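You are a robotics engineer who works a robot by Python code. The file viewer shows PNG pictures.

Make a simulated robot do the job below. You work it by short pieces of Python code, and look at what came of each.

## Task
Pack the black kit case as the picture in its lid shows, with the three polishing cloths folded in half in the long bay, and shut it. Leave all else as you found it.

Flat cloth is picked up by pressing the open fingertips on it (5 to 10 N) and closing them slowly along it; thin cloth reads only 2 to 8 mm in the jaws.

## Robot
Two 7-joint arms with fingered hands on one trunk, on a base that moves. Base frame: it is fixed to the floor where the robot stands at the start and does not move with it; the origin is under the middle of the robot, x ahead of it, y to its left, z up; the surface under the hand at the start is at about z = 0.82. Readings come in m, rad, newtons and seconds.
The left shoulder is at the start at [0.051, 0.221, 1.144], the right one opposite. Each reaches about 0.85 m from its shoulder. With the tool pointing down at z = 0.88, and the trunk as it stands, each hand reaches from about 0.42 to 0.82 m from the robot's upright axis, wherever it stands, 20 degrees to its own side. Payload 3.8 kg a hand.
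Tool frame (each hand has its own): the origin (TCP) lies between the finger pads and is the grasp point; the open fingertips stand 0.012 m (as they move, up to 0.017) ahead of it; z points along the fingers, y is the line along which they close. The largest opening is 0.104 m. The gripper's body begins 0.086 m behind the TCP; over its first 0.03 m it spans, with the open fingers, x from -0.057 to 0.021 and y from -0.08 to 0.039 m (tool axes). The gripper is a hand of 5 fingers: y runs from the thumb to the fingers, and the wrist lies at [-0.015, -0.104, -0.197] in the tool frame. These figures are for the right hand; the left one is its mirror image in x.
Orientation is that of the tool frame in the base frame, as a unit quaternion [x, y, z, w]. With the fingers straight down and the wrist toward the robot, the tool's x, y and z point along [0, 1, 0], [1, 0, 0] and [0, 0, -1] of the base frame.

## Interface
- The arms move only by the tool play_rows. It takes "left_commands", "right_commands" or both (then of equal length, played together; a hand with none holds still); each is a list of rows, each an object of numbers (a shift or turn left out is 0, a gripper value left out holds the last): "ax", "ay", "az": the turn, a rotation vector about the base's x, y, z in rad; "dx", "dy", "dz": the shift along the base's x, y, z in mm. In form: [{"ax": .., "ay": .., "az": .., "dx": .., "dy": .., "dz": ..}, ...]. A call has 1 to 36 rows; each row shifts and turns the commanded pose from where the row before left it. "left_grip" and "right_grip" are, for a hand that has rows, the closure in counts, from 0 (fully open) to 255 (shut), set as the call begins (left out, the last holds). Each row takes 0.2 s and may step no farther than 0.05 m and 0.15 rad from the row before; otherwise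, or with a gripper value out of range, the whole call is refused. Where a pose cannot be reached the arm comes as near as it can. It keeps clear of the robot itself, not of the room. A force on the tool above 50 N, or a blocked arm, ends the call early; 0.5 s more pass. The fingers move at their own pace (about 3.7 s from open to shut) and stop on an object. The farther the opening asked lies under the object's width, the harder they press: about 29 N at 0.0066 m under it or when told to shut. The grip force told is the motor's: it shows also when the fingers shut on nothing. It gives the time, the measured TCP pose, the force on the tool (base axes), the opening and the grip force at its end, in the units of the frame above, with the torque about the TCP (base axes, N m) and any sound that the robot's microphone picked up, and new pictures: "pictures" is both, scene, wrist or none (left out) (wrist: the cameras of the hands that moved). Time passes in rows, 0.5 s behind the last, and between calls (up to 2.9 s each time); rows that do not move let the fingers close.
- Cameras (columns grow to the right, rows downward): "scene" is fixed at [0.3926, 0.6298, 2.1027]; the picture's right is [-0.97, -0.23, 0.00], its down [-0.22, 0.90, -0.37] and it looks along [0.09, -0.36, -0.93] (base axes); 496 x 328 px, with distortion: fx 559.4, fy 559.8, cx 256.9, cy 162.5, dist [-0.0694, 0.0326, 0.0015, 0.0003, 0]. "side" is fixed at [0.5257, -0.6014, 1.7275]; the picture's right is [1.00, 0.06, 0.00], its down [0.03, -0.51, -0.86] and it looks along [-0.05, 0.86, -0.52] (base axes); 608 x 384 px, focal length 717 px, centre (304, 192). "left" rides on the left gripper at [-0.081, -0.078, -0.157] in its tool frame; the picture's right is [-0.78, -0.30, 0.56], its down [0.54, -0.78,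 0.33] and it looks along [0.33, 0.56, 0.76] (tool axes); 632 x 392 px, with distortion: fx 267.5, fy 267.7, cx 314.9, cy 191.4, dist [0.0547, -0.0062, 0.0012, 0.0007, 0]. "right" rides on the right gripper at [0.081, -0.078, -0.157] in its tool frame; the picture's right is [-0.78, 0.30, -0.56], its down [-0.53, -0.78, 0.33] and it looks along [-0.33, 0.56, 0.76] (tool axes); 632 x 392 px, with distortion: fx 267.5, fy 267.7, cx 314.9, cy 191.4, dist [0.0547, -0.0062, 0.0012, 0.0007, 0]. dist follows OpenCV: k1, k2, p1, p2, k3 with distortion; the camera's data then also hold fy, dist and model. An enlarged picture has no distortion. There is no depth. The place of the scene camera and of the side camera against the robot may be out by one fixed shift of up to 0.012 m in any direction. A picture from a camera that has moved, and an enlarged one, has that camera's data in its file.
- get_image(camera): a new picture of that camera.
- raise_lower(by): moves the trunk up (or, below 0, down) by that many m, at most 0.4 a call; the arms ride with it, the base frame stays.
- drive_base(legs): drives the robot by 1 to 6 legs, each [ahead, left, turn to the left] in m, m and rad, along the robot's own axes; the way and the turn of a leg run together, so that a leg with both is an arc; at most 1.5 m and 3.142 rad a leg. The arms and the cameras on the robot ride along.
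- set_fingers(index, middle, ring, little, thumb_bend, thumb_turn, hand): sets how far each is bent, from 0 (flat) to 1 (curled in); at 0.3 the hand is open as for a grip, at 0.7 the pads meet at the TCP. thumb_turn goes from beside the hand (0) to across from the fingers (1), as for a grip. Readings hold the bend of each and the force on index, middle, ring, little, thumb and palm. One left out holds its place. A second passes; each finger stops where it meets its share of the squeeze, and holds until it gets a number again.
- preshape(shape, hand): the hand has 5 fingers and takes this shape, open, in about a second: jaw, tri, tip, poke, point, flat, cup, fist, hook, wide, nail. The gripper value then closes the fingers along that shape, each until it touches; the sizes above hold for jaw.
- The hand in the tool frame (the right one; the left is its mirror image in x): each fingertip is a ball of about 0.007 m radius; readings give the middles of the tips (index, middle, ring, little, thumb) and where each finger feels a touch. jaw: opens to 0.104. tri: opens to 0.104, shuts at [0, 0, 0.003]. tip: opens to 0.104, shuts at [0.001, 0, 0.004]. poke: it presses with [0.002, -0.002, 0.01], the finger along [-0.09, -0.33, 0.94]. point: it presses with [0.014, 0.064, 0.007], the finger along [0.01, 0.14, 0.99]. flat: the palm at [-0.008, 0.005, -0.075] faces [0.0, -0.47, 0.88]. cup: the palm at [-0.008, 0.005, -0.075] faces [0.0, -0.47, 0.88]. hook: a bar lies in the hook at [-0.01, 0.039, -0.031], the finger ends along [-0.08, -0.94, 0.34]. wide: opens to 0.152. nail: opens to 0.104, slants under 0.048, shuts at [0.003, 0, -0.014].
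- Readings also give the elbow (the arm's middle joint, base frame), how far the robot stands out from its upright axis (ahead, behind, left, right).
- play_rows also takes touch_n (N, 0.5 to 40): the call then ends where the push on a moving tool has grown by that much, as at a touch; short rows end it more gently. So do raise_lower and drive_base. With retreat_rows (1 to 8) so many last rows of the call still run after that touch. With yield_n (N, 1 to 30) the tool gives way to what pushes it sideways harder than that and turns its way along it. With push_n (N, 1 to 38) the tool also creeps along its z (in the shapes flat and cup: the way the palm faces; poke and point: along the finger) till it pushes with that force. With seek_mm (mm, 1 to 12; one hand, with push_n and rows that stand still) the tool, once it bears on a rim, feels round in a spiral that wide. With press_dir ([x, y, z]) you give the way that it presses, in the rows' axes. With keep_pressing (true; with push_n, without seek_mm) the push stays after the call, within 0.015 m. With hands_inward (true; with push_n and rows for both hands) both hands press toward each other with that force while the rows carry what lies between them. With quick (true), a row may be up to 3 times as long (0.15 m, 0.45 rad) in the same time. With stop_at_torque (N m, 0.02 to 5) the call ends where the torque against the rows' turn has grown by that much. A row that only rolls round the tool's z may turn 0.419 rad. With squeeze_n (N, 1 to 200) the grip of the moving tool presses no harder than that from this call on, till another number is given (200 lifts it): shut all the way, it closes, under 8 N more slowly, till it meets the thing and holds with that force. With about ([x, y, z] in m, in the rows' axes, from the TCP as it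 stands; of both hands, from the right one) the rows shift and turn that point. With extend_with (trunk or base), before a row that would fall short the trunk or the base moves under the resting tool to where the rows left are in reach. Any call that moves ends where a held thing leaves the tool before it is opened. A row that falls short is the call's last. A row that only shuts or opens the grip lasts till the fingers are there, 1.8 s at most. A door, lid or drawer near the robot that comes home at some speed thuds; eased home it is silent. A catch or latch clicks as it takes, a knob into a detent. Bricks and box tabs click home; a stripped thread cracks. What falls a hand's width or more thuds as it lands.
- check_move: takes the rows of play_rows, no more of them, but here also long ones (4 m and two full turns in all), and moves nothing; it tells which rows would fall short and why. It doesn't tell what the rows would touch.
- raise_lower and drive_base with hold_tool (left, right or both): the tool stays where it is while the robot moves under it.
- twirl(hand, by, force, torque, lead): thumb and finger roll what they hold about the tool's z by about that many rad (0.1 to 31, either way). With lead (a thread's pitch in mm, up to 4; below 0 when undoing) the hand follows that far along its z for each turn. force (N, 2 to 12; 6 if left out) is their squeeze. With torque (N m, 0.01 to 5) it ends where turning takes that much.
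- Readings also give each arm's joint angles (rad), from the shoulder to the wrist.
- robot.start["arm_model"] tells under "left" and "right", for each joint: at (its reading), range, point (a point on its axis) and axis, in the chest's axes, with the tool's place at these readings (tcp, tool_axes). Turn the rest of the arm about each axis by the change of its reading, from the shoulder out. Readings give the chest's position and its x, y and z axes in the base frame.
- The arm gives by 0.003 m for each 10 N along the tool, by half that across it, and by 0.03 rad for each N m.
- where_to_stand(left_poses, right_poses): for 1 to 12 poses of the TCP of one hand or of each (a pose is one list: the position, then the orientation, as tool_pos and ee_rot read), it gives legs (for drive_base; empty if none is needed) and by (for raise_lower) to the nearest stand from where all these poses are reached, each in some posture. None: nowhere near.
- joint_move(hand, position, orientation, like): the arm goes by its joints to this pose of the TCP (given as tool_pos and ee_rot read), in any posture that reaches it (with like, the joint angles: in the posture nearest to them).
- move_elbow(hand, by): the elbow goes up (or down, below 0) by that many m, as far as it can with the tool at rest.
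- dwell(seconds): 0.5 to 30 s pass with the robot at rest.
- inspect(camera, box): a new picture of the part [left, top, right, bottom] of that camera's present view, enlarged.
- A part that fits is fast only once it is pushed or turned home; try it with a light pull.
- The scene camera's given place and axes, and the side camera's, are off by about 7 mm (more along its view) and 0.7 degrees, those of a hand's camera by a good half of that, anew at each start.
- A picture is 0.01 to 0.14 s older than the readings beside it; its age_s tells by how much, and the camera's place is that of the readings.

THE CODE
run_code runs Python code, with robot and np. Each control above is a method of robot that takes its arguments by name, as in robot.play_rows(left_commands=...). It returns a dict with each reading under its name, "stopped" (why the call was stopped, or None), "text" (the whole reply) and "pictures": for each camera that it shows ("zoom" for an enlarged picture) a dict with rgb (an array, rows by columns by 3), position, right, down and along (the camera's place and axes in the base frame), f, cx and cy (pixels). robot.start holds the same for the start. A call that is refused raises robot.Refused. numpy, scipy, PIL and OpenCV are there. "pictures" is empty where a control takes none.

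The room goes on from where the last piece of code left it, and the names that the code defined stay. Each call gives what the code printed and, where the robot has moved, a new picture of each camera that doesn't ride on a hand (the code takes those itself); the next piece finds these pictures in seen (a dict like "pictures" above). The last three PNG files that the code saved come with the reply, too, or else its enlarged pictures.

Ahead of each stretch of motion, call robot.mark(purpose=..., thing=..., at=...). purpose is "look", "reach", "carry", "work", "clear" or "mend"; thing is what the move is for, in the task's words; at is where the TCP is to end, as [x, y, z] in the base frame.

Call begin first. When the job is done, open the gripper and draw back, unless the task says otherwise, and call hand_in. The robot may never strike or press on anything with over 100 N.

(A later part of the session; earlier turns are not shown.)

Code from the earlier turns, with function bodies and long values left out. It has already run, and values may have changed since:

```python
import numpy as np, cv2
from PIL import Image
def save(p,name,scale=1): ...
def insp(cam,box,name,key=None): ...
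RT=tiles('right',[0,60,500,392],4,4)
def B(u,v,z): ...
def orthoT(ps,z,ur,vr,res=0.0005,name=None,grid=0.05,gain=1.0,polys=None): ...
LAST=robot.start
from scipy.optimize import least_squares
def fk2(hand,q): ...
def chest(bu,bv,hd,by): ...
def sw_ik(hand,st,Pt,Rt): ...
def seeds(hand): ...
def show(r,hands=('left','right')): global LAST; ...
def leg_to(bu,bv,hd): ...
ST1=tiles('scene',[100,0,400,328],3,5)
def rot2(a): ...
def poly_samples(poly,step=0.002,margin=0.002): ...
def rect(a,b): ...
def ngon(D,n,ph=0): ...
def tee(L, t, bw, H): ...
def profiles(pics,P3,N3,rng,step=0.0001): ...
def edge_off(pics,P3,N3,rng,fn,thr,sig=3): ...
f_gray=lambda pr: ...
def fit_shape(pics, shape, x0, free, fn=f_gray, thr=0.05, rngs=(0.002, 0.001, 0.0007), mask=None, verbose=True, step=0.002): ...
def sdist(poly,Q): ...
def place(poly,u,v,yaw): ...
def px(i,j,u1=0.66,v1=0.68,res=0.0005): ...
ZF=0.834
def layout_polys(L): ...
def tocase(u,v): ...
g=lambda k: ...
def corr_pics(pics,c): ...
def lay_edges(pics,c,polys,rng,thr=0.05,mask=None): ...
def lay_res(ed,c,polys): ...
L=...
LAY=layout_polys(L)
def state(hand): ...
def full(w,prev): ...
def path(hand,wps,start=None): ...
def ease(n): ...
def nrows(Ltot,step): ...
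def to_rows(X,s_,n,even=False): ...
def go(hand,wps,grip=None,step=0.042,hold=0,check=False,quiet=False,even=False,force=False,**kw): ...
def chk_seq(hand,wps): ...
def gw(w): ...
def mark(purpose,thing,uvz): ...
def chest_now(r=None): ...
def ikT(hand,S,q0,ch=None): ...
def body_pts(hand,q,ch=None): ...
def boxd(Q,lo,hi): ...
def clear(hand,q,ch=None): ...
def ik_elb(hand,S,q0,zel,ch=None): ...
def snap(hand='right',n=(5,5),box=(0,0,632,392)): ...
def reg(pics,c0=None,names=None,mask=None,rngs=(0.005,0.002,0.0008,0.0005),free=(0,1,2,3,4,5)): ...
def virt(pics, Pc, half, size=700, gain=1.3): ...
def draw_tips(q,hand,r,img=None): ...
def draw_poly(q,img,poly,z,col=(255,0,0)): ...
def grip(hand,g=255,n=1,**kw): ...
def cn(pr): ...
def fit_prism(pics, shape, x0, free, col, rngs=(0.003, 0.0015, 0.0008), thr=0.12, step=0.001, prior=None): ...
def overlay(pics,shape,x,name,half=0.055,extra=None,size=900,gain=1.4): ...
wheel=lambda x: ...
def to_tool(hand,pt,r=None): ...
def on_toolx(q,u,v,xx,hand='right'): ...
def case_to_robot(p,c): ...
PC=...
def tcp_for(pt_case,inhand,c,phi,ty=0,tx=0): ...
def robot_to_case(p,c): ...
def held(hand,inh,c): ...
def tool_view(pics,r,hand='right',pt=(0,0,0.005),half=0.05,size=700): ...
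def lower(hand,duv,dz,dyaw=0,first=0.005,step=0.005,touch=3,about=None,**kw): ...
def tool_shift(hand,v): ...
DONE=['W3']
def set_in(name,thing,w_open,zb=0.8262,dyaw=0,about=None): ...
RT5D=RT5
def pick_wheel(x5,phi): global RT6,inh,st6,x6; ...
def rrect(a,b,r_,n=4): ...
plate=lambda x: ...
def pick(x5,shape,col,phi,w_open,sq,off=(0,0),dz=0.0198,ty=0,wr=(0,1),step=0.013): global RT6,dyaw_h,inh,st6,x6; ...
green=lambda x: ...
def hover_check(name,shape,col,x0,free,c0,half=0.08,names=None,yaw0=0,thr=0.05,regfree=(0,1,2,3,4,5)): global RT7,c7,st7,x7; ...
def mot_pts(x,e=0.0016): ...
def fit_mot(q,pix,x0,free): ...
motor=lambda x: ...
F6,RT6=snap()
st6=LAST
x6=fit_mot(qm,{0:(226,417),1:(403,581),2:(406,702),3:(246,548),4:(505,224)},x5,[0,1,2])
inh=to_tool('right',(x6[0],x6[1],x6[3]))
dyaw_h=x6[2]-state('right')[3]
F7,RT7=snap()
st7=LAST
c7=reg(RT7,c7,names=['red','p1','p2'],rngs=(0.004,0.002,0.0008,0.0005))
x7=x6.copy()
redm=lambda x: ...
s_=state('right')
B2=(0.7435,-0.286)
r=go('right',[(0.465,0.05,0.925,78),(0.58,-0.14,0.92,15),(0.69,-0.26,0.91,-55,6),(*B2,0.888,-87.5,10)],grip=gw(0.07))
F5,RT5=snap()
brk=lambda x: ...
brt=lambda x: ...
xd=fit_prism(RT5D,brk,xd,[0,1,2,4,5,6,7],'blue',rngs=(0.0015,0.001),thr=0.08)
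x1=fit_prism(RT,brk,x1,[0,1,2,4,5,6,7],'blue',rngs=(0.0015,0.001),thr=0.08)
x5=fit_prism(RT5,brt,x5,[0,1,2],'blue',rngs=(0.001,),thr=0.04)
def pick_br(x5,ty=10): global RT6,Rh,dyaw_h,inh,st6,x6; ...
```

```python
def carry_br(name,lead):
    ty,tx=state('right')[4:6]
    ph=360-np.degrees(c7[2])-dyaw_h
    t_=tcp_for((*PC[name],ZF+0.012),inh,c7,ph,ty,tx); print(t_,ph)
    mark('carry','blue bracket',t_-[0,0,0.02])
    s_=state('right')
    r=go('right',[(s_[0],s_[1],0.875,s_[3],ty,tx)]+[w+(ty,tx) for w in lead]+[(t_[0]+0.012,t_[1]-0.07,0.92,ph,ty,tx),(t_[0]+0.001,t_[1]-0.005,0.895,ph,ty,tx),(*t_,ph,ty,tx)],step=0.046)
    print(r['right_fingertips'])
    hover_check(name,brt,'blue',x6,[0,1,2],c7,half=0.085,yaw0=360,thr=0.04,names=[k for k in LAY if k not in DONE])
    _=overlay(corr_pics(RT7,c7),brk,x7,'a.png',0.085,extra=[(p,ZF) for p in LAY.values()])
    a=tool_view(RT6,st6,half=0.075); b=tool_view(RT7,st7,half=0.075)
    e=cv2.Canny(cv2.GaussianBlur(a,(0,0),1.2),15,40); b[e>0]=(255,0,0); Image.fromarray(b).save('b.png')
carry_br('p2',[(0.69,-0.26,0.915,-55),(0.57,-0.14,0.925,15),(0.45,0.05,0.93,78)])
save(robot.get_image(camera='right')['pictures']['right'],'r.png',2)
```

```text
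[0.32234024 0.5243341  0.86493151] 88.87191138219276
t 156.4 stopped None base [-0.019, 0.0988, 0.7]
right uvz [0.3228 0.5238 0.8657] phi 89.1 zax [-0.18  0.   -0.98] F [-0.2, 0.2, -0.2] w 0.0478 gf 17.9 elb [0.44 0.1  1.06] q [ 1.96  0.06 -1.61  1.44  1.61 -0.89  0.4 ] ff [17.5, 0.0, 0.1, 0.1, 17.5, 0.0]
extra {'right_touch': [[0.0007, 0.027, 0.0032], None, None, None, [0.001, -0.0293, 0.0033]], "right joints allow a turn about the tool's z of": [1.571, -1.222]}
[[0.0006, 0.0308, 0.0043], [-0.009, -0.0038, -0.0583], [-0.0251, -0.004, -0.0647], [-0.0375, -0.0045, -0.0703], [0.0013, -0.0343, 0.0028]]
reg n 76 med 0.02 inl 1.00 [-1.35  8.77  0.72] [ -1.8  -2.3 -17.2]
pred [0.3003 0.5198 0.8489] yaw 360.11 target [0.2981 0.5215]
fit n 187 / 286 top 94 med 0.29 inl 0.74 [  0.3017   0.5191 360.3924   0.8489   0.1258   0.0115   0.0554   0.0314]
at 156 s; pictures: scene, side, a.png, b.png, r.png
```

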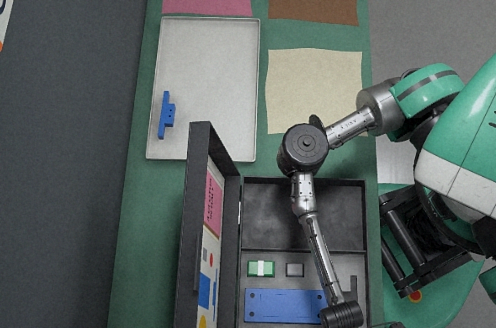

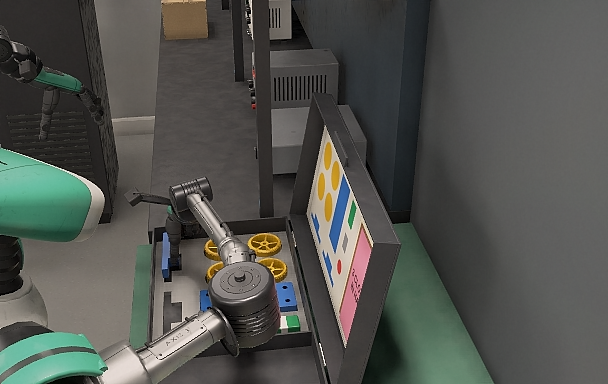

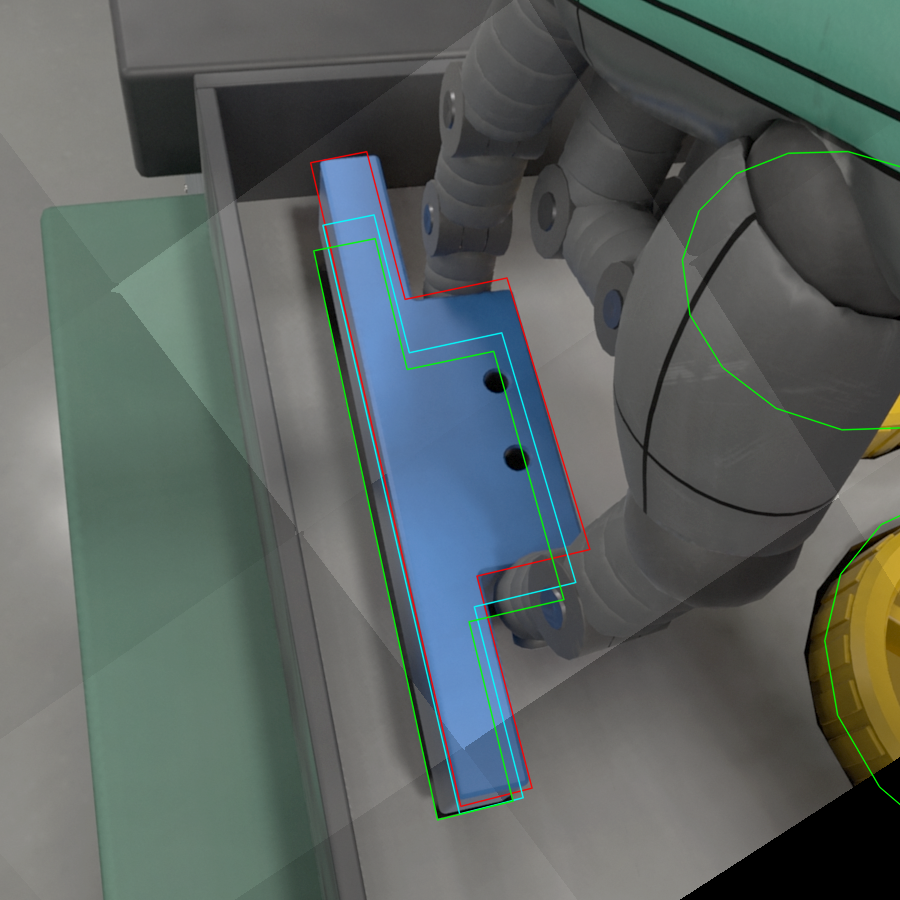

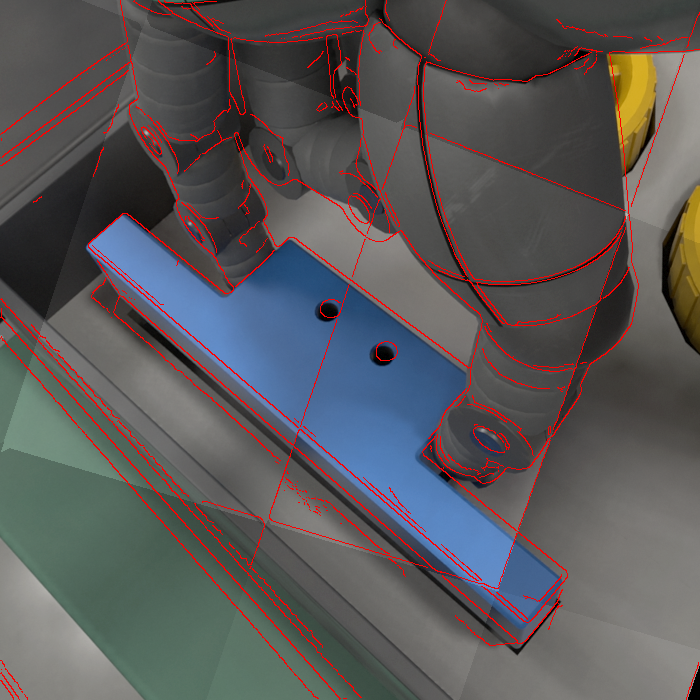

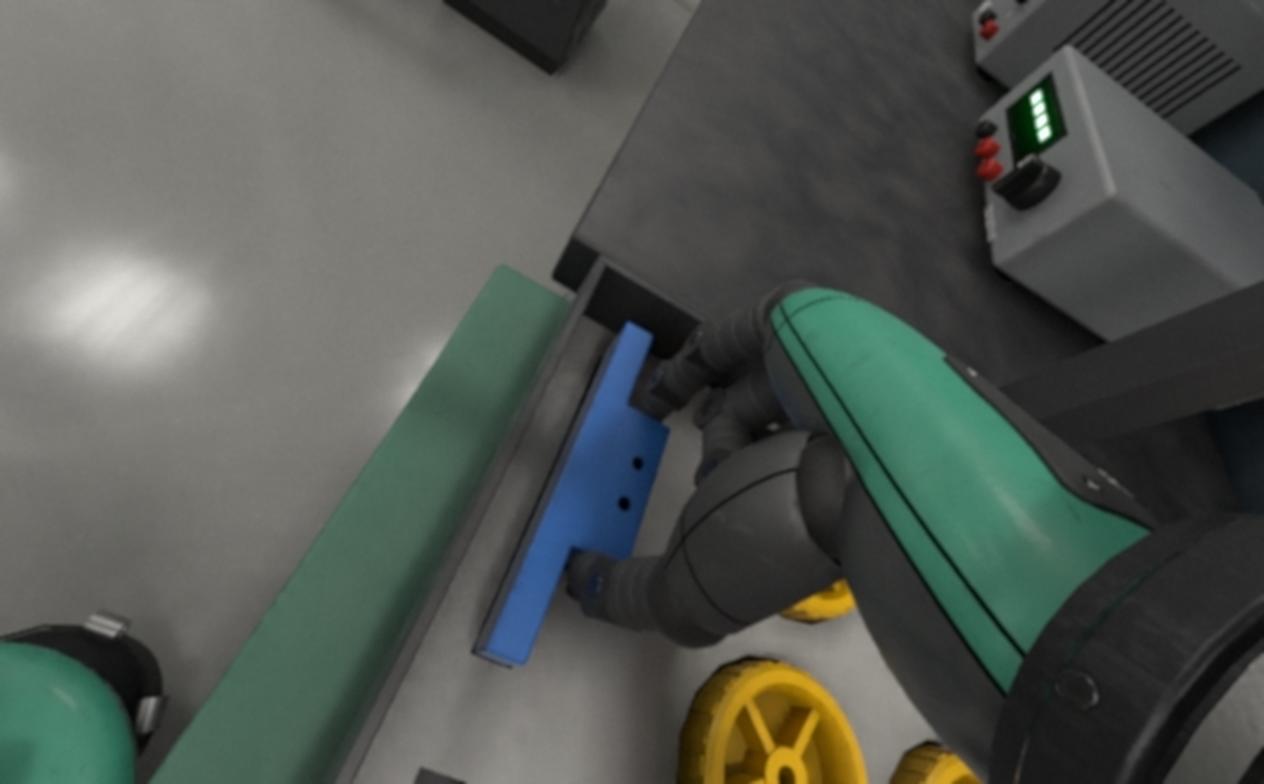

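```python
def reg2(pics,c0,names,rngs=(0.003,0.0015,0.0008,0.0005)):
    c=np.array(c0,float); cp=c.copy(); pl=[LAY[k] for k in names]
    for rng in rngs:
        e=lay_edges(pics,c,pl,rng,thr=0.15)
        def res(y): return np.r_[lay_res(e,y,pl),np.degrees(y[:2]-cp[:2])*2,(y[5]-cp[5])*300]
        sol=least_squares(lambda y: np.r_[np.sign(res(y)[:-3])*np.sqrt(np.log1p((res(y)[:-3]/max(0.15,rng*150))**2))*max(0.15,rng*150),res(y)[-3:]],c,x_scale=0.001); c=sol.x
    rr=np.abs(lay_res(e,c,pl)); print('reg n',len(rr),np.bincount(e[2]),'med %.2f inl %.2f'%(np.median(rr),(rr<0.3).mean()),np.degrees(c[:3]).round(2),(c[3:]*1000).round(1))
    return c
cN=np.r_[np.radians([0.1,-0.4,0.78]),-0.0005,-0.001,0.0018]
c7=reg2(RT7,cN,['p2','p1','W2','W4']); pc=corr_pics(RT7,c7)
h=held('right',inh,c7); print(h)
x7=x6.copy(); x7[0],x7[1],x7[3]=h; x7[2]=359.5
x7=fit_prism(pc,brt,x7,[0,1,2],'blue',thr=0.04,rngs=(0.003,0.002,0.001))
x7b=fit_prism(pc,brt,x7,[0,1,2,3],'blue',thr=0.04,rngs=(0.001,))
_=overlay(pc,brk,x7,'a.png',0.11,extra=[(p,ZF) for p in LAY.values()],size=1200)
```

```text
reg n 110 [67  5 27 11] med 0.03 inl 0.98 [ 0.1  -0.36  0.85] [-0.1 -1.8  2.5]
[0.29822154 0.51936189 0.84743806]
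fit n 266 / 286 top 138 med 0.29 inl 0.74 [  0.297    0.5194 359.6167   0.8474   0.1258   0.0115   0.0554   0.0314]
fit n 256 / 286 top 128 med 0.05 inl 0.84 [  0.2963   0.518  359.37     0.85     0.1258   0.0115   0.0554   0.0314]
at 156 s; pictures: a.png
```

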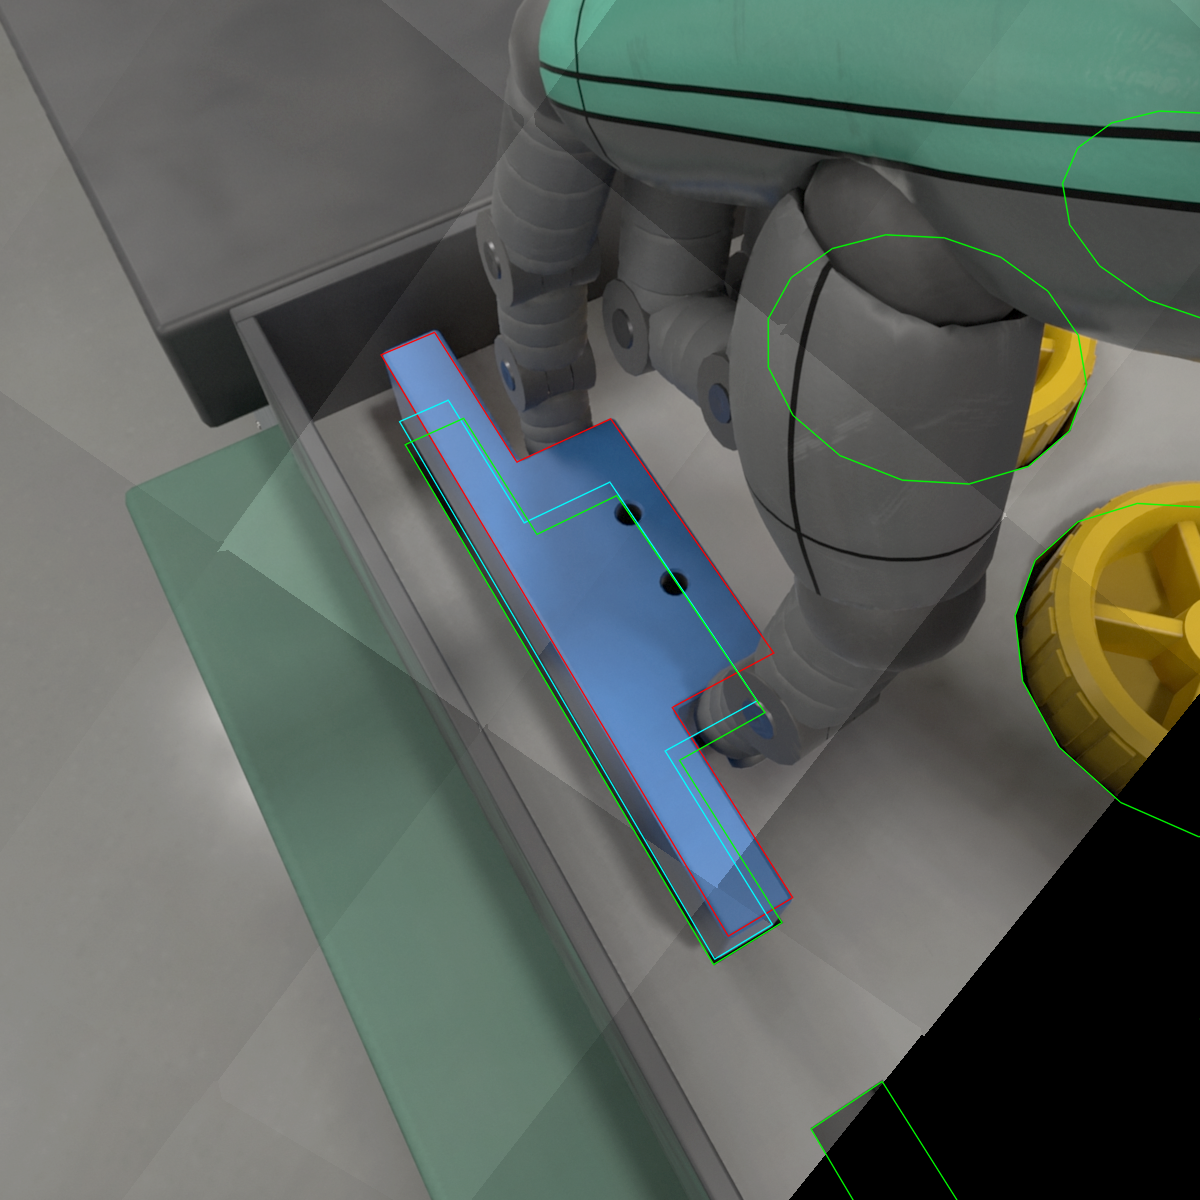

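```python
PC['p2']=(L[18]+0.0017,L[20]); PC['p1']=(L[18]+0.0017,L[19])
d=np.array(PC['p2'])-np.array([0.2972,0.5193]); print(d)
r=lower('right',d-[0.0002,0],0.8475-0.8268,dyaw=0.4)
F8,RT8=snap(); c8=reg2(RT8,c7,['p2','p1','W2','W4']); pc=corr_pics(RT8,c8); h=held('right',inh,c8); print(h)
x8=x7.copy(); x8[0],x8[1],x8[3]=h; x8[2]=360
x8=fit_prism(pc,brt,x8,[0,1,2],'blue',thr=0.04,rngs=(0.003,0.002,0.001))
q=virt(pc,B(0.31,0.52,0.84),0.085,1000,1.4); Image.fromarray(q['rgb']).save('a.png')
```

```text
[0.00259734 0.0022247 ]
t 158.7 stopped None base [-0.019, 0.0988, 0.7]
right uvz [0.3252 0.5265 0.8447] phi 89.5 zax [-0.18  0.   -0.98] F [0.6, 0.3, 1.4] w 0.0478 gf 17.7 elb [0.44 0.1  1.05] q [ 1.92  0.05 -1.62  1.42  1.59 -0.87  0.37] ff [17.4, 0.2, 0.0, 0.1, 18.8, 0.1]
extra {'right_touch': [[0.0006, 0.0267, 0.0037], None, None, None, [0.0004, -0.0298, 0.0043]], "right joints allow a turn about the tool's z of": [1.571, -1.222]}
sank 0.021
reg n 103 [66  0 24 13] med 0.02 inl 1.00 [ 0.1  -0.35  0.95] [ 0.2 -1.6  2.5]
[0.30073981 0.52184418 0.82645262]
fit n 269 / 286 top 138 med 0.18 inl 0.82 [  0.2994   0.5222 359.7686   0.8265   0.1258   0.0115   0.0554   0.0314]
at 159 s; pictures: scene, side, a.png
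```

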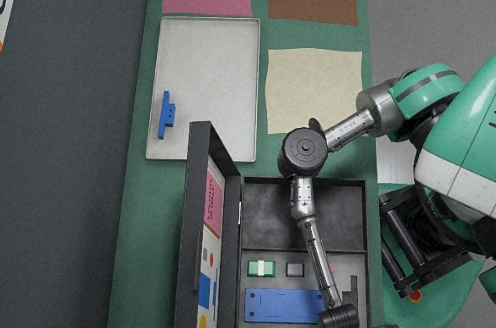

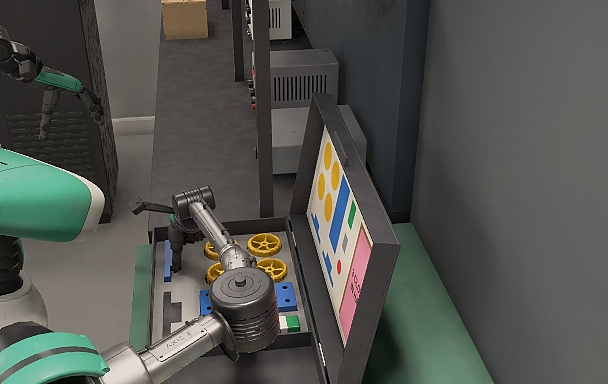

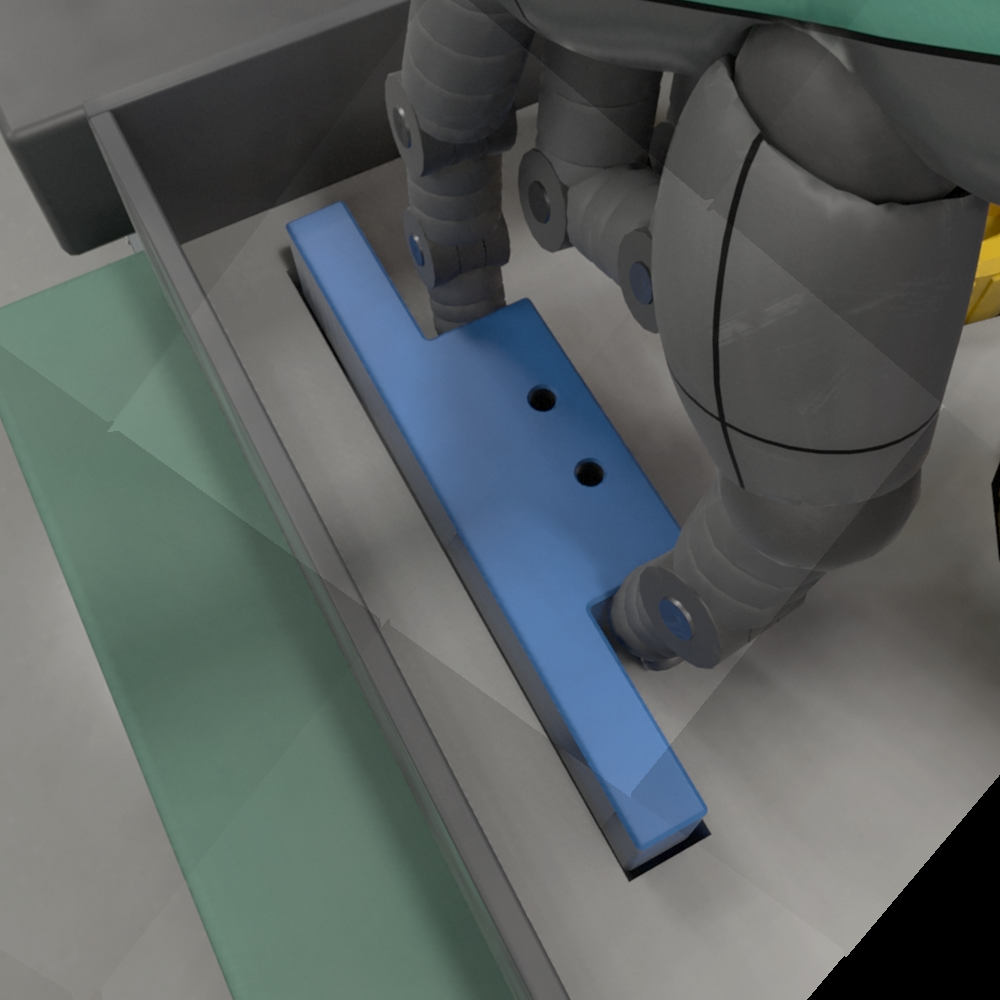

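```python
s_=state('right'); mark('clear','blue bracket',s_[:3]+[0,0,0.06])
B1=(0.7465,-0.095)
wps=[(s_[0],s_[1],s_[2]+0.03,s_[3],10),(s_[0]+0.004,s_[1]-0.01,s_[2]+0.058,s_[3],10),(0.36,0.33,0.925,86,7),(0.455,0.05,0.925,77,3),(0.57,-0.13,0.92,15,3),(0.69,-0.17,0.91,-50,7),(0.737,-0.125,0.897,-82,9),(*B1,0.885,-92.8,9)]
X,ss=path('right',wps); q=np.array(LAST['right_joint angles']); mn=[]
for S in X[::12].tolist()+[X[-1].tolist(),[*B1,0.842,-92.8,9,0]]:
    q,e,el=ik_elb('right',S,q,1.04); mn.append(list(clear('right',q)[0].values())+[e])
print(np.array(mn).min(0).round(3),np.array(mn)[-4:].round(3),np.array(mn)[:,-1].max())
r=grip('right',gw(0.066)); DONE.append('p2')
mark('reach','blue bracket',(*B1,0.843))
r=go('right',wps,grip=gw(0.07),step=0.047)
F5,RT5=snap(); x5=np.array([0.768,-0.0958,177.2,0.8222,0.1258,0.0115,0.0554,0.0314])
x5=fit_prism(RT5,brt,x5,[0,1,2],'blue',rngs=(0.004,0.002,0.001),thr=0.04); xx=fit_prism(RT5,brt,x5,[0,1,2,3],'blue',rngs=(0.001,),thr=0.04); _=overlay(RT5,brk,x5,'a.png',0.08)
p=insp('scene',[120,40,260,170],'b.png')
```

```text
[0.023 0.147 0.83  0.019 0.   ] [[0.039 0.628 0.884 0.042 0.   ]
 [0.025 0.604 0.876 0.023 0.   ]
 [0.023 0.598 0.873 0.019 0.   ]
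 [0.028 0.597 0.83  0.019 0.   ]] 6.386339089124528e-05
t 160.2 stopped None base [-0.019, 0.0988, 0.7]
right uvz [0.3251 0.5266 0.8443] phi 89.5 zax [-0.18  0.   -0.98] F [0.1, -0.2, 1.4] w 0.0696 gf 0.0 elb [0.44 0.1  1.05] q [ 1.92  0.05 -1.62  1.42  1.58 -0.87  0.38] ff [0.0, 0.0, 0.1, 0.0, 1.1, 0.0]
extra {'left_mean force': [-0.09, 0.02, 0.33], 'right_mean force': [0.16, 0.41, 1.24], 'right_touch': [None, None, None, None, [-0.0058, -0.0488, 0.0102]], "right joints allow a turn about the tool's z of": [1.571, -1.222]}
tips [[0.0011, 0.0398, 0.0039], [-0.0088, -0.0041, -0.0469], [-0.0249, -0.0072, -0.0587], [-0.0373, -0.0083, -0.0638], [-0.0007, -0.0444, 0.0033]]
t 167.7 stopped None base [-0.019, 0.0988, 0.698]
right uvz [ 0.7465 -0.0948  0.8854] phi -93.2 zax [ 0.15 -0.01 -0.99] F [0.4, -0.3, 0.3] w 0.069 gf 0.2 elb [ 0.45 -0.19  1.04] q [ 1.94  1.07 -1.54  1.32  0.98 -2.01  2.25] ff [0.0, 0.0, 0.0, 0.0, 0.0, 0.1]
extra {"right joints allow a turn about the tool's z of": [1.047, -3.84]}
fit n 278 / 286 top 136 med 0.06 inl 0.94 [  0.7691  -0.0944 177.2474   0.8222   0.1258   0.0115   0.0554   0.0314]
fit n 277 / 286 top 135 med 0.09 inl 1.00 [  0.7689  -0.0948 177.2458   0.8214   0.1258   0.0115   0.0554   0.0314]
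b.png (324, 496, 3) 1385.1 414.9 305.6
at 168 s; pictures: scene, side, a.png, b.png
```

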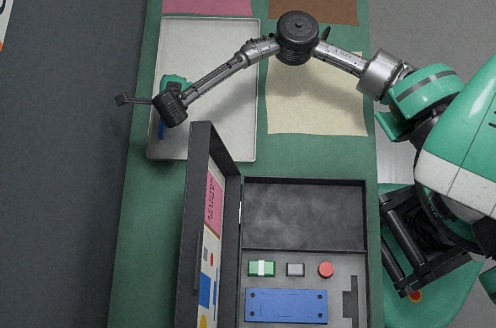

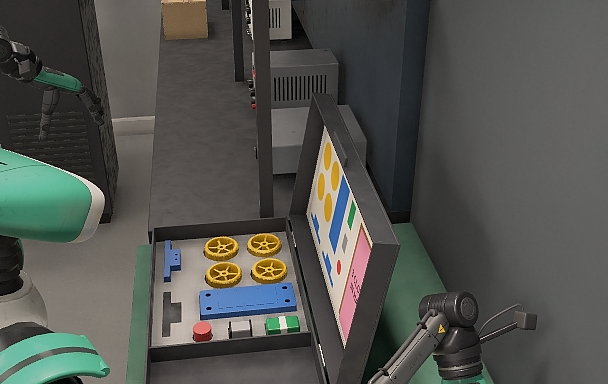

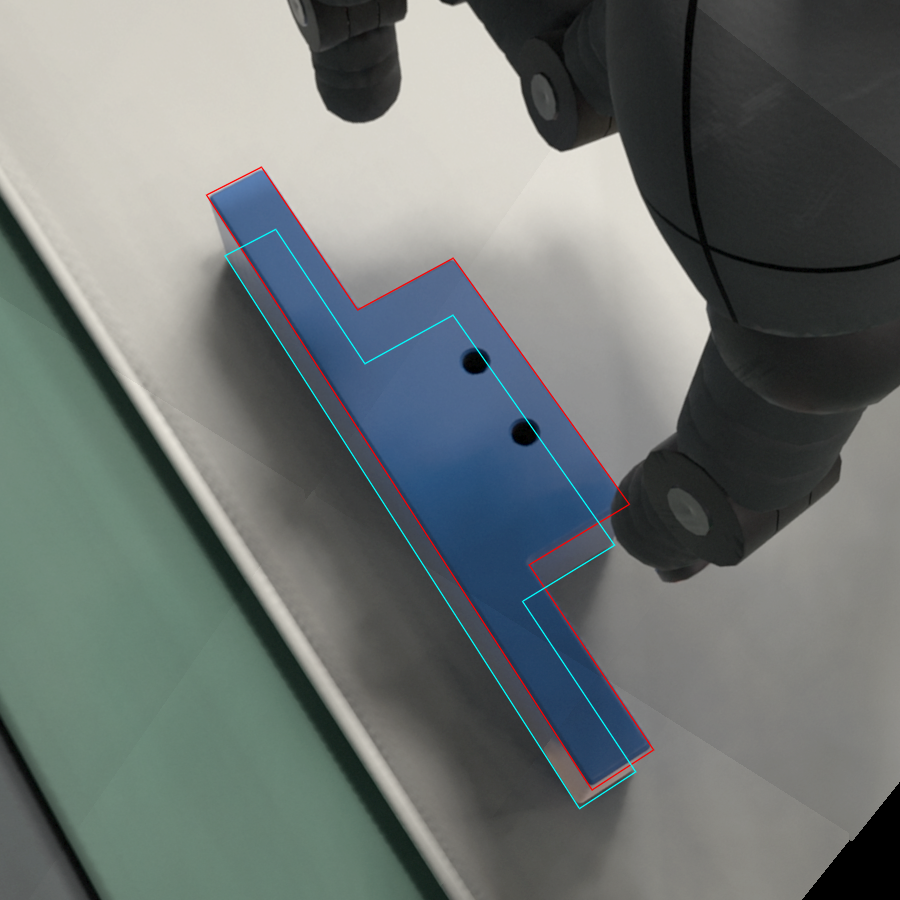

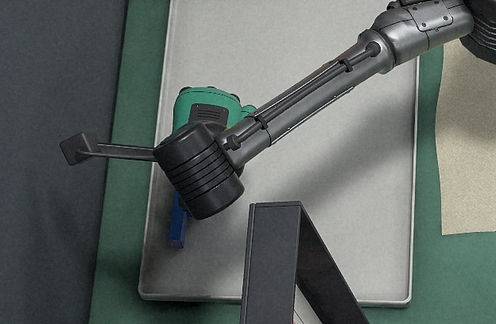

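```python
x5[:4]=[0.769,-0.0946,177.25,0.822]
pick_br(x5,9)
assert 0.044<LAST['right_gripper_width']<0.058
ty,tx=state('right')[4:6]; c7=c8
ph=360-0.8-dyaw_h
t_=tcp_for((*PC['p1'],ZF+0.012),inh,np.r_[np.radians([0.1,-0.35,0.85]),0,-0.0012,0.0018],ph,ty,tx); print(t_,ph)
mark('carry','blue bracket',t_-[0,0,0.02])
s_=state('right')
r=go('right',[(s_[0],s_[1],0.872,s_[3],ty,tx)]+[w+(ty,tx) for w in [(0.737,-0.125,0.895,-80),(0.69,-0.17,0.912,-50),(0.57,-0.13,0.925,15),(0.45,0.05,0.93,78),(t_[0]+0.025,t_[1]-0.09,0.922,ph),(t_[0]+0.001,t_[1]-0.005,0.895,ph),(*t_,ph)]],step=0.046)
print(r['right_fingertips'])
F7,RT7=snap(); st7=LAST
c7=reg2(RT7,c8,['p1','p2','red','plate','W2']); pc=corr_pics(RT7,c7)
h=held('right',inh,c7); print(h,state('right')[3]+dyaw_h+np.degrees(c7[2]),PC['p1'])
x7=x6.copy(); x7[0],x7[1],x7[3]=h; x7[2]=360
x7=fit_prism(pc,brt,x7,[0,1,2],'blue',thr=0.04,rngs=(0.003,0.002,0.001))
_=overlay(pc,brk,x7,'a.png',0.11,extra=[(p,ZF) for p in LAY.values()],size=1200)
a=tool_view(RT6,st6,half=0.075); b=tool_view(RT7,st7,half=0.075)
e=cv2.Canny(cv2.GaussianBlur(a,(0,0),1.2),15,40); b[e>0]=(255,0,0); Image.fromarray(b).save('b.png')
```

```text
t 169.9 stopped None base [-0.019, 0.0988, 0.7]
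right uvz [ 0.7478 -0.094   0.8406] phi -92.5 zax [ 0.16 -0.   -0.99] F [0.2, 0.3, 0.2] w 0.069 gf 0.1 elb [ 0.45 -0.19  1.03] q [ 1.84  1.08 -1.53  1.34  0.98 -1.93  2.31] ff [0.0, 0.0, 0.0, 0.1, 0.0, 0.0]
extra {"right joints allow a turn about the tool's z of": [1.047, -4.014]}
t 171.4 stopped None base [-0.019, 0.0988, 0.7]
right uvz [ 0.7478 -0.0937  0.841 ] phi -92.5 zax [ 0.16 -0.   -0.99] F [0.2, 0.3, 0.4] w 0.049 gf 18.2 elb [ 0.45 -0.19  1.03] q [ 1.84  1.08 -1.53  1.34  0.98 -1.93  2.31] ff [16.8, 0.1, 0.1, 0.0, 16.7, 0.1]
extra {'left_mean force': [-0.11, 0.07, 0.24], 'right_mean force': [0.23, 0.26, 0.46], 'right_touch': [[-0.0003, 0.0276, 0.0046], None, None, None, [0.0007, -0.0281, 0.003]], "right joints allow a turn about the tool's z of": [1.047, -4.014]}
tips [[0.0001, 0.0311, 0.0036], [-0.0087, -0.0047, -0.0532], [-0.0252, -0.0073, -0.0602], [-0.0353, -0.0081, -0.0662], [0.0006, -0.0345, 0.0035]]
fit n 267 / 286 top 137 med 0.07 inl 0.96 [  0.7694  -0.0931 177.0877   0.822    0.1258   0.0115   0.0554   0.0314]
in hand [ 0.01828028 -0.0014049   0.02223523] 269.6780423996914 [  0.7477558   -0.09371507   0.841      -92.5903283    9.2438593
   0.39154224]
[0.32140422 0.36691724 0.86417633] 89.52195760030861
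t 179.1 stopped None base [-0.019, 0.0988, 0.7]
right uvz [0.3218 0.3668 0.8646] phi 89.4 zax [-0.16 -0.   -0.99] F [0.1, 0.2, -0.2] w 0.0468 gf 17.9 elb [ 0.47 -0.05  1.1 ] q [ 2.15  0.56 -1.76  2.09  1.58 -0.78  0.57] ff [18.1, 0.1, 0.0, 0.0, 18.2, 0.1]
extra {'right_touch': [[-0.0006, 0.0275, 0.0038], None, None, None, [-0.0002, -0.0283, 0.0035]], "right joints allow a turn about the tool's z of": [3.142, -3.142]}
[[-0.0012, 0.032, 0.0035], [-0.0097, -0.0028, -0.0582], [-0.025, -0.0054, -0.0659], [-0.0369, -0.0044, -0.0712], [0.0006, -0.0345, 0.0035]]
reg n 251 [72 82  9 78 10] med 0.04 inl 0.97 [-0.03 -0.54  0.88] [ 1.3 -0.6  1.8]
[0.30146446 0.36254848 0.84594383] 359.9406055131918 (np.float64(0.29979734042517286), np.float64(0.3619749791523831))
fit n 266 / 286 top 137 med 0.18 inl 0.89 [  0.3009   0.3626 359.5003   0.8459   0.1258   0.0115   0.0554   0.0314]
at 179 s; pictures: scene, side, a.png, b.png
```

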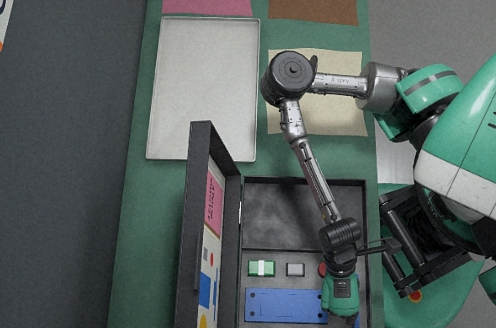

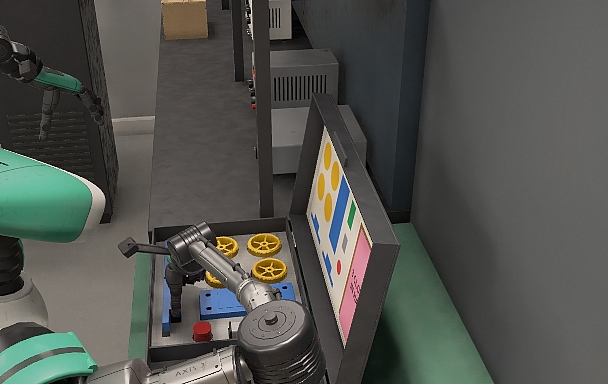

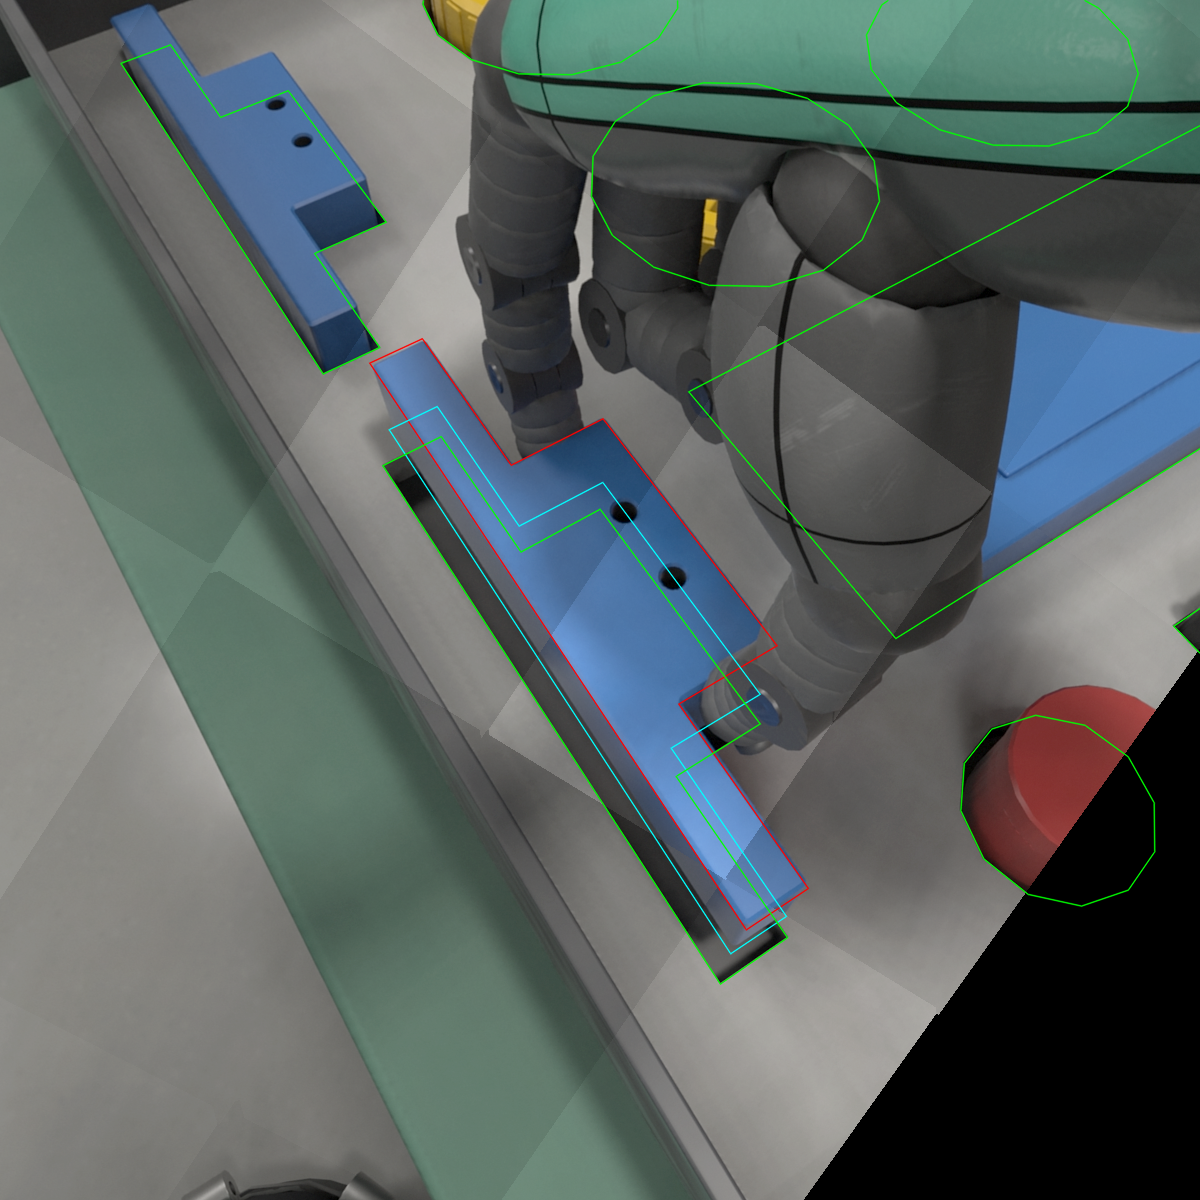

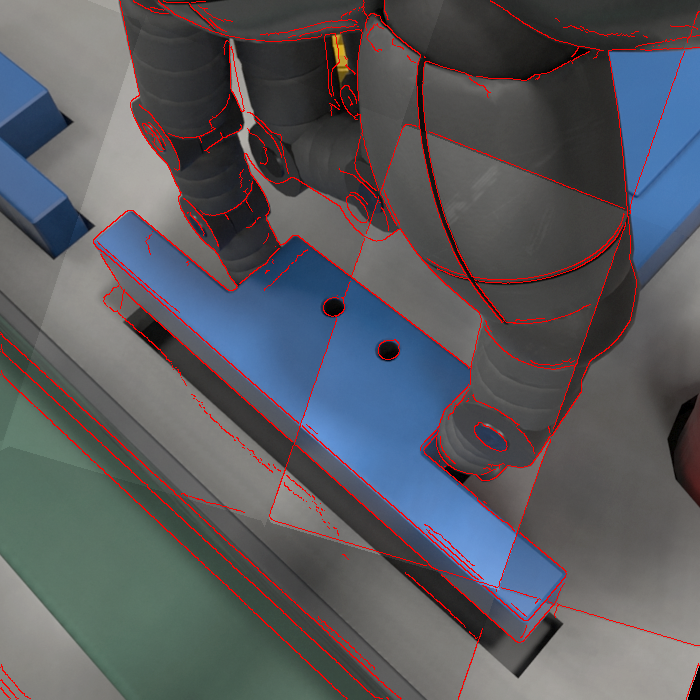

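```python
x7[0]=0.3013; x7[1]=0.3627
set_in('p1','blue bracket',0.066,zb=0.8275,dyaw=0.3)
s_=state('right')
r=go('right',[(s_[0],s_[1],s_[2]+0.03,s_[3],9),(s_[0]+0.01,s_[1]-0.015,s_[2]+0.06,s_[3],8),(0.385,0.24,0.94,90,0)])
F9,RT9=snap(); save(F9,'r.png',2)
p=insp('side',[150,220,320,360],'b.png')
p=insp('scene',[230,230,380,328],'a.png')
```

```text
corr [-0.0015 -0.0007] need 0.0184
t 180.3 stopped None base [-0.019, 0.0988, 0.7]
right uvz [0.3202 0.3659 0.8455] phi 89.9 zax [-0.16 -0.   -0.99] F [-0.3, -0.3, 0.3] w 0.0464 gf 18.1 elb [ 0.47 -0.04  1.09] q [ 2.12  0.55 -1.78  2.1   1.53 -0.76  0.58] ff [17.3, 0.1, 0.0, 0.0, 17.5, 0.0]
extra {'right_touch': [[-0.0008, 0.0259, 0.0048], None, None, None, [-0.0012, -0.0296, 0.003]], "right joints allow a turn about the tool's z of": [2.967, -3.316]}
sank 0.0191
t 181.8 stopped None base [-0.019, 0.0988, 0.7]
right uvz [0.3204 0.3662 0.8459] phi 89.9 zax [-0.16 -0.   -0.99] F [0.2, 0.0, 0.4] w 0.0684 gf 0.0 elb [ 0.47 -0.05  1.09] q [ 2.12  0.55 -1.78  2.1   1.53 -0.76  0.58] ff [0.0, 0.1, 0.0, 0.0, 0.0, 0.1]
extra {'left_mean force': [-0.12, 0.04, 0.3], 'right_mean force': [-0.04, -0.06, 0.09], "right joints allow a turn about the tool's z of": [2.967, -3.316]}
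tips [[-0.0003, 0.0402, 0.0042], [-0.0085, -0.0035, -0.048], [-0.0253, -0.0073, -0.056], [-0.0366, -0.0081, -0.063], [-0.0005, -0.0398, 0.0028]]
t 183.7 stopped None base [-0.019, 0.0988, 0.7]
right uvz [0.3848 0.2389 0.9407] phi 90.2 zax [ 0.    0.01 -1.  ] F [0.0, 0.0, -0.1] w 0.0682 gf 0.1 elb [ 0.44 -0.19  1.1 ] q [ 2.31  1.06 -1.64  2.33  1.81 -1.02  0.22] ff [0.0, 0.0, 0.1, 0.0, 0.0, 0.0]
extra {"right joints allow a turn about the tool's z of": [3.142, -3.316]}
b.png (384, 608, 3) 1965.4 493.3 -76.8
a.png (324, 496, 3) 1831.9 89.1 -221.2
at 184 s; pictures: scene, side, r.png, b.png, a.png
```

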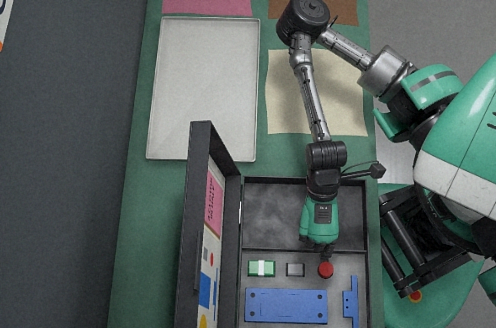

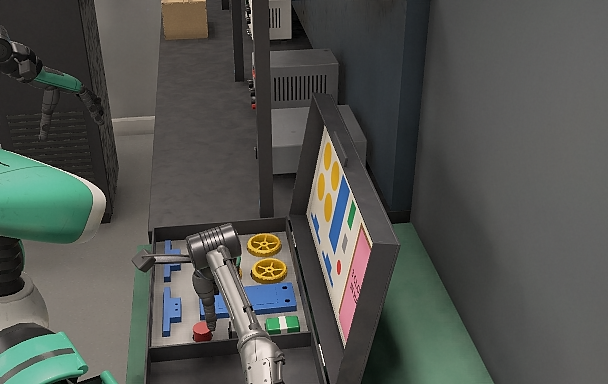

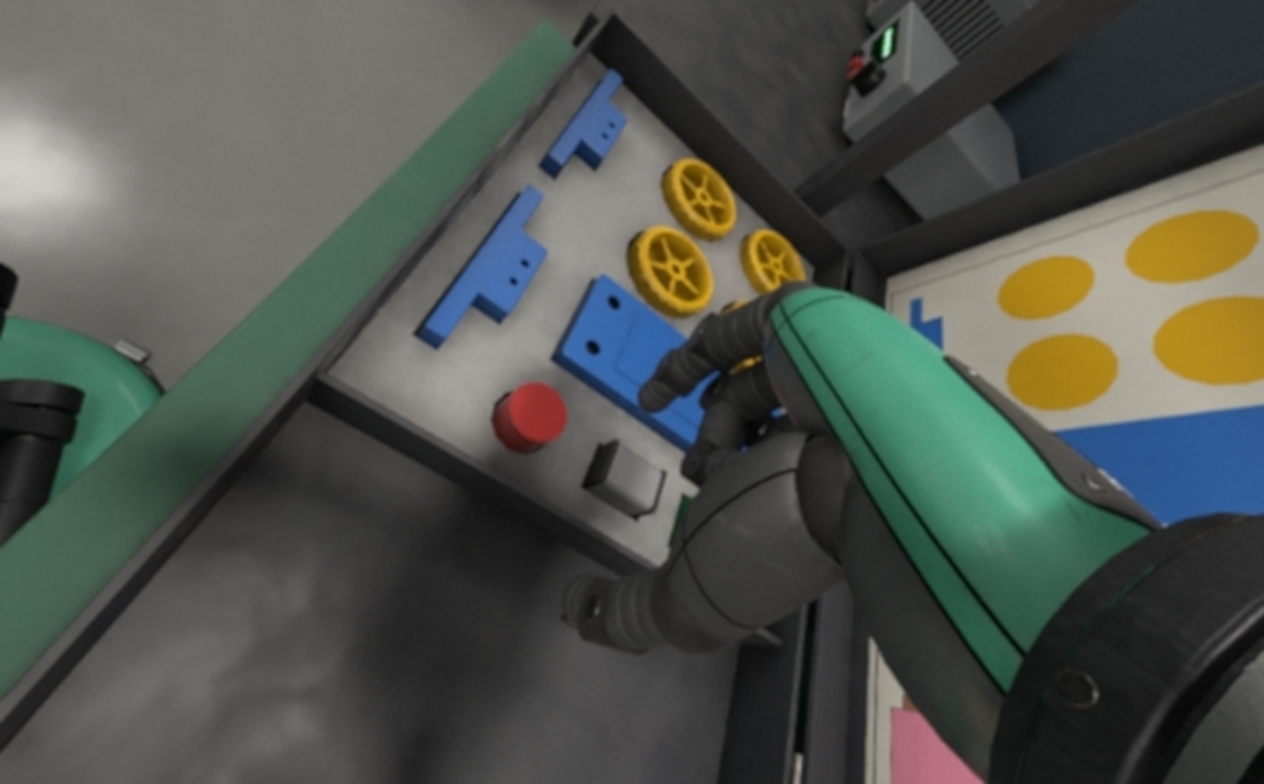

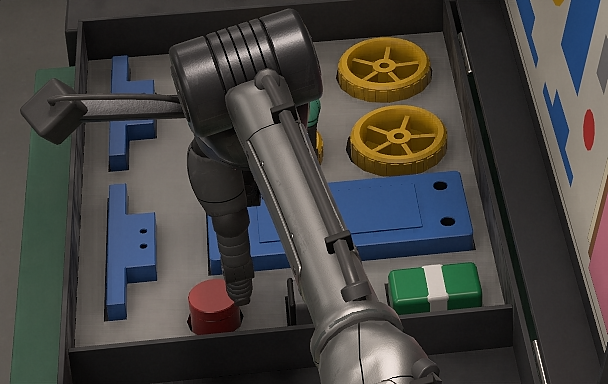

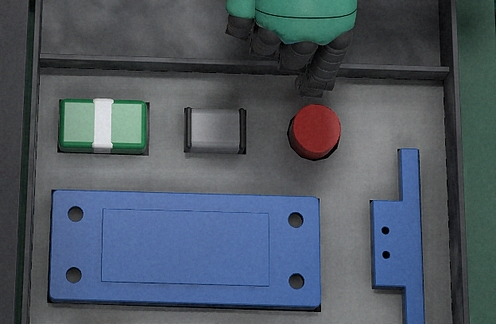

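```python
_=orthoT(ST1,0.821,(0.2,0.56),(-0.45,0.0),0.0004,'o.png',gain=1.1)
_=orthoT(RT,0.821,(0.2,0.9),(-0.9,0.0),0.0007,'o2.png',gain=1.3)
_=orthoT(RT5,0.821,(0.15,0.9),(-1.0,-0.1),0.0007,'o3.png',gain=1.3)
```

```text
at 184 s; pictures: o.png, o2.png, o3.png
```

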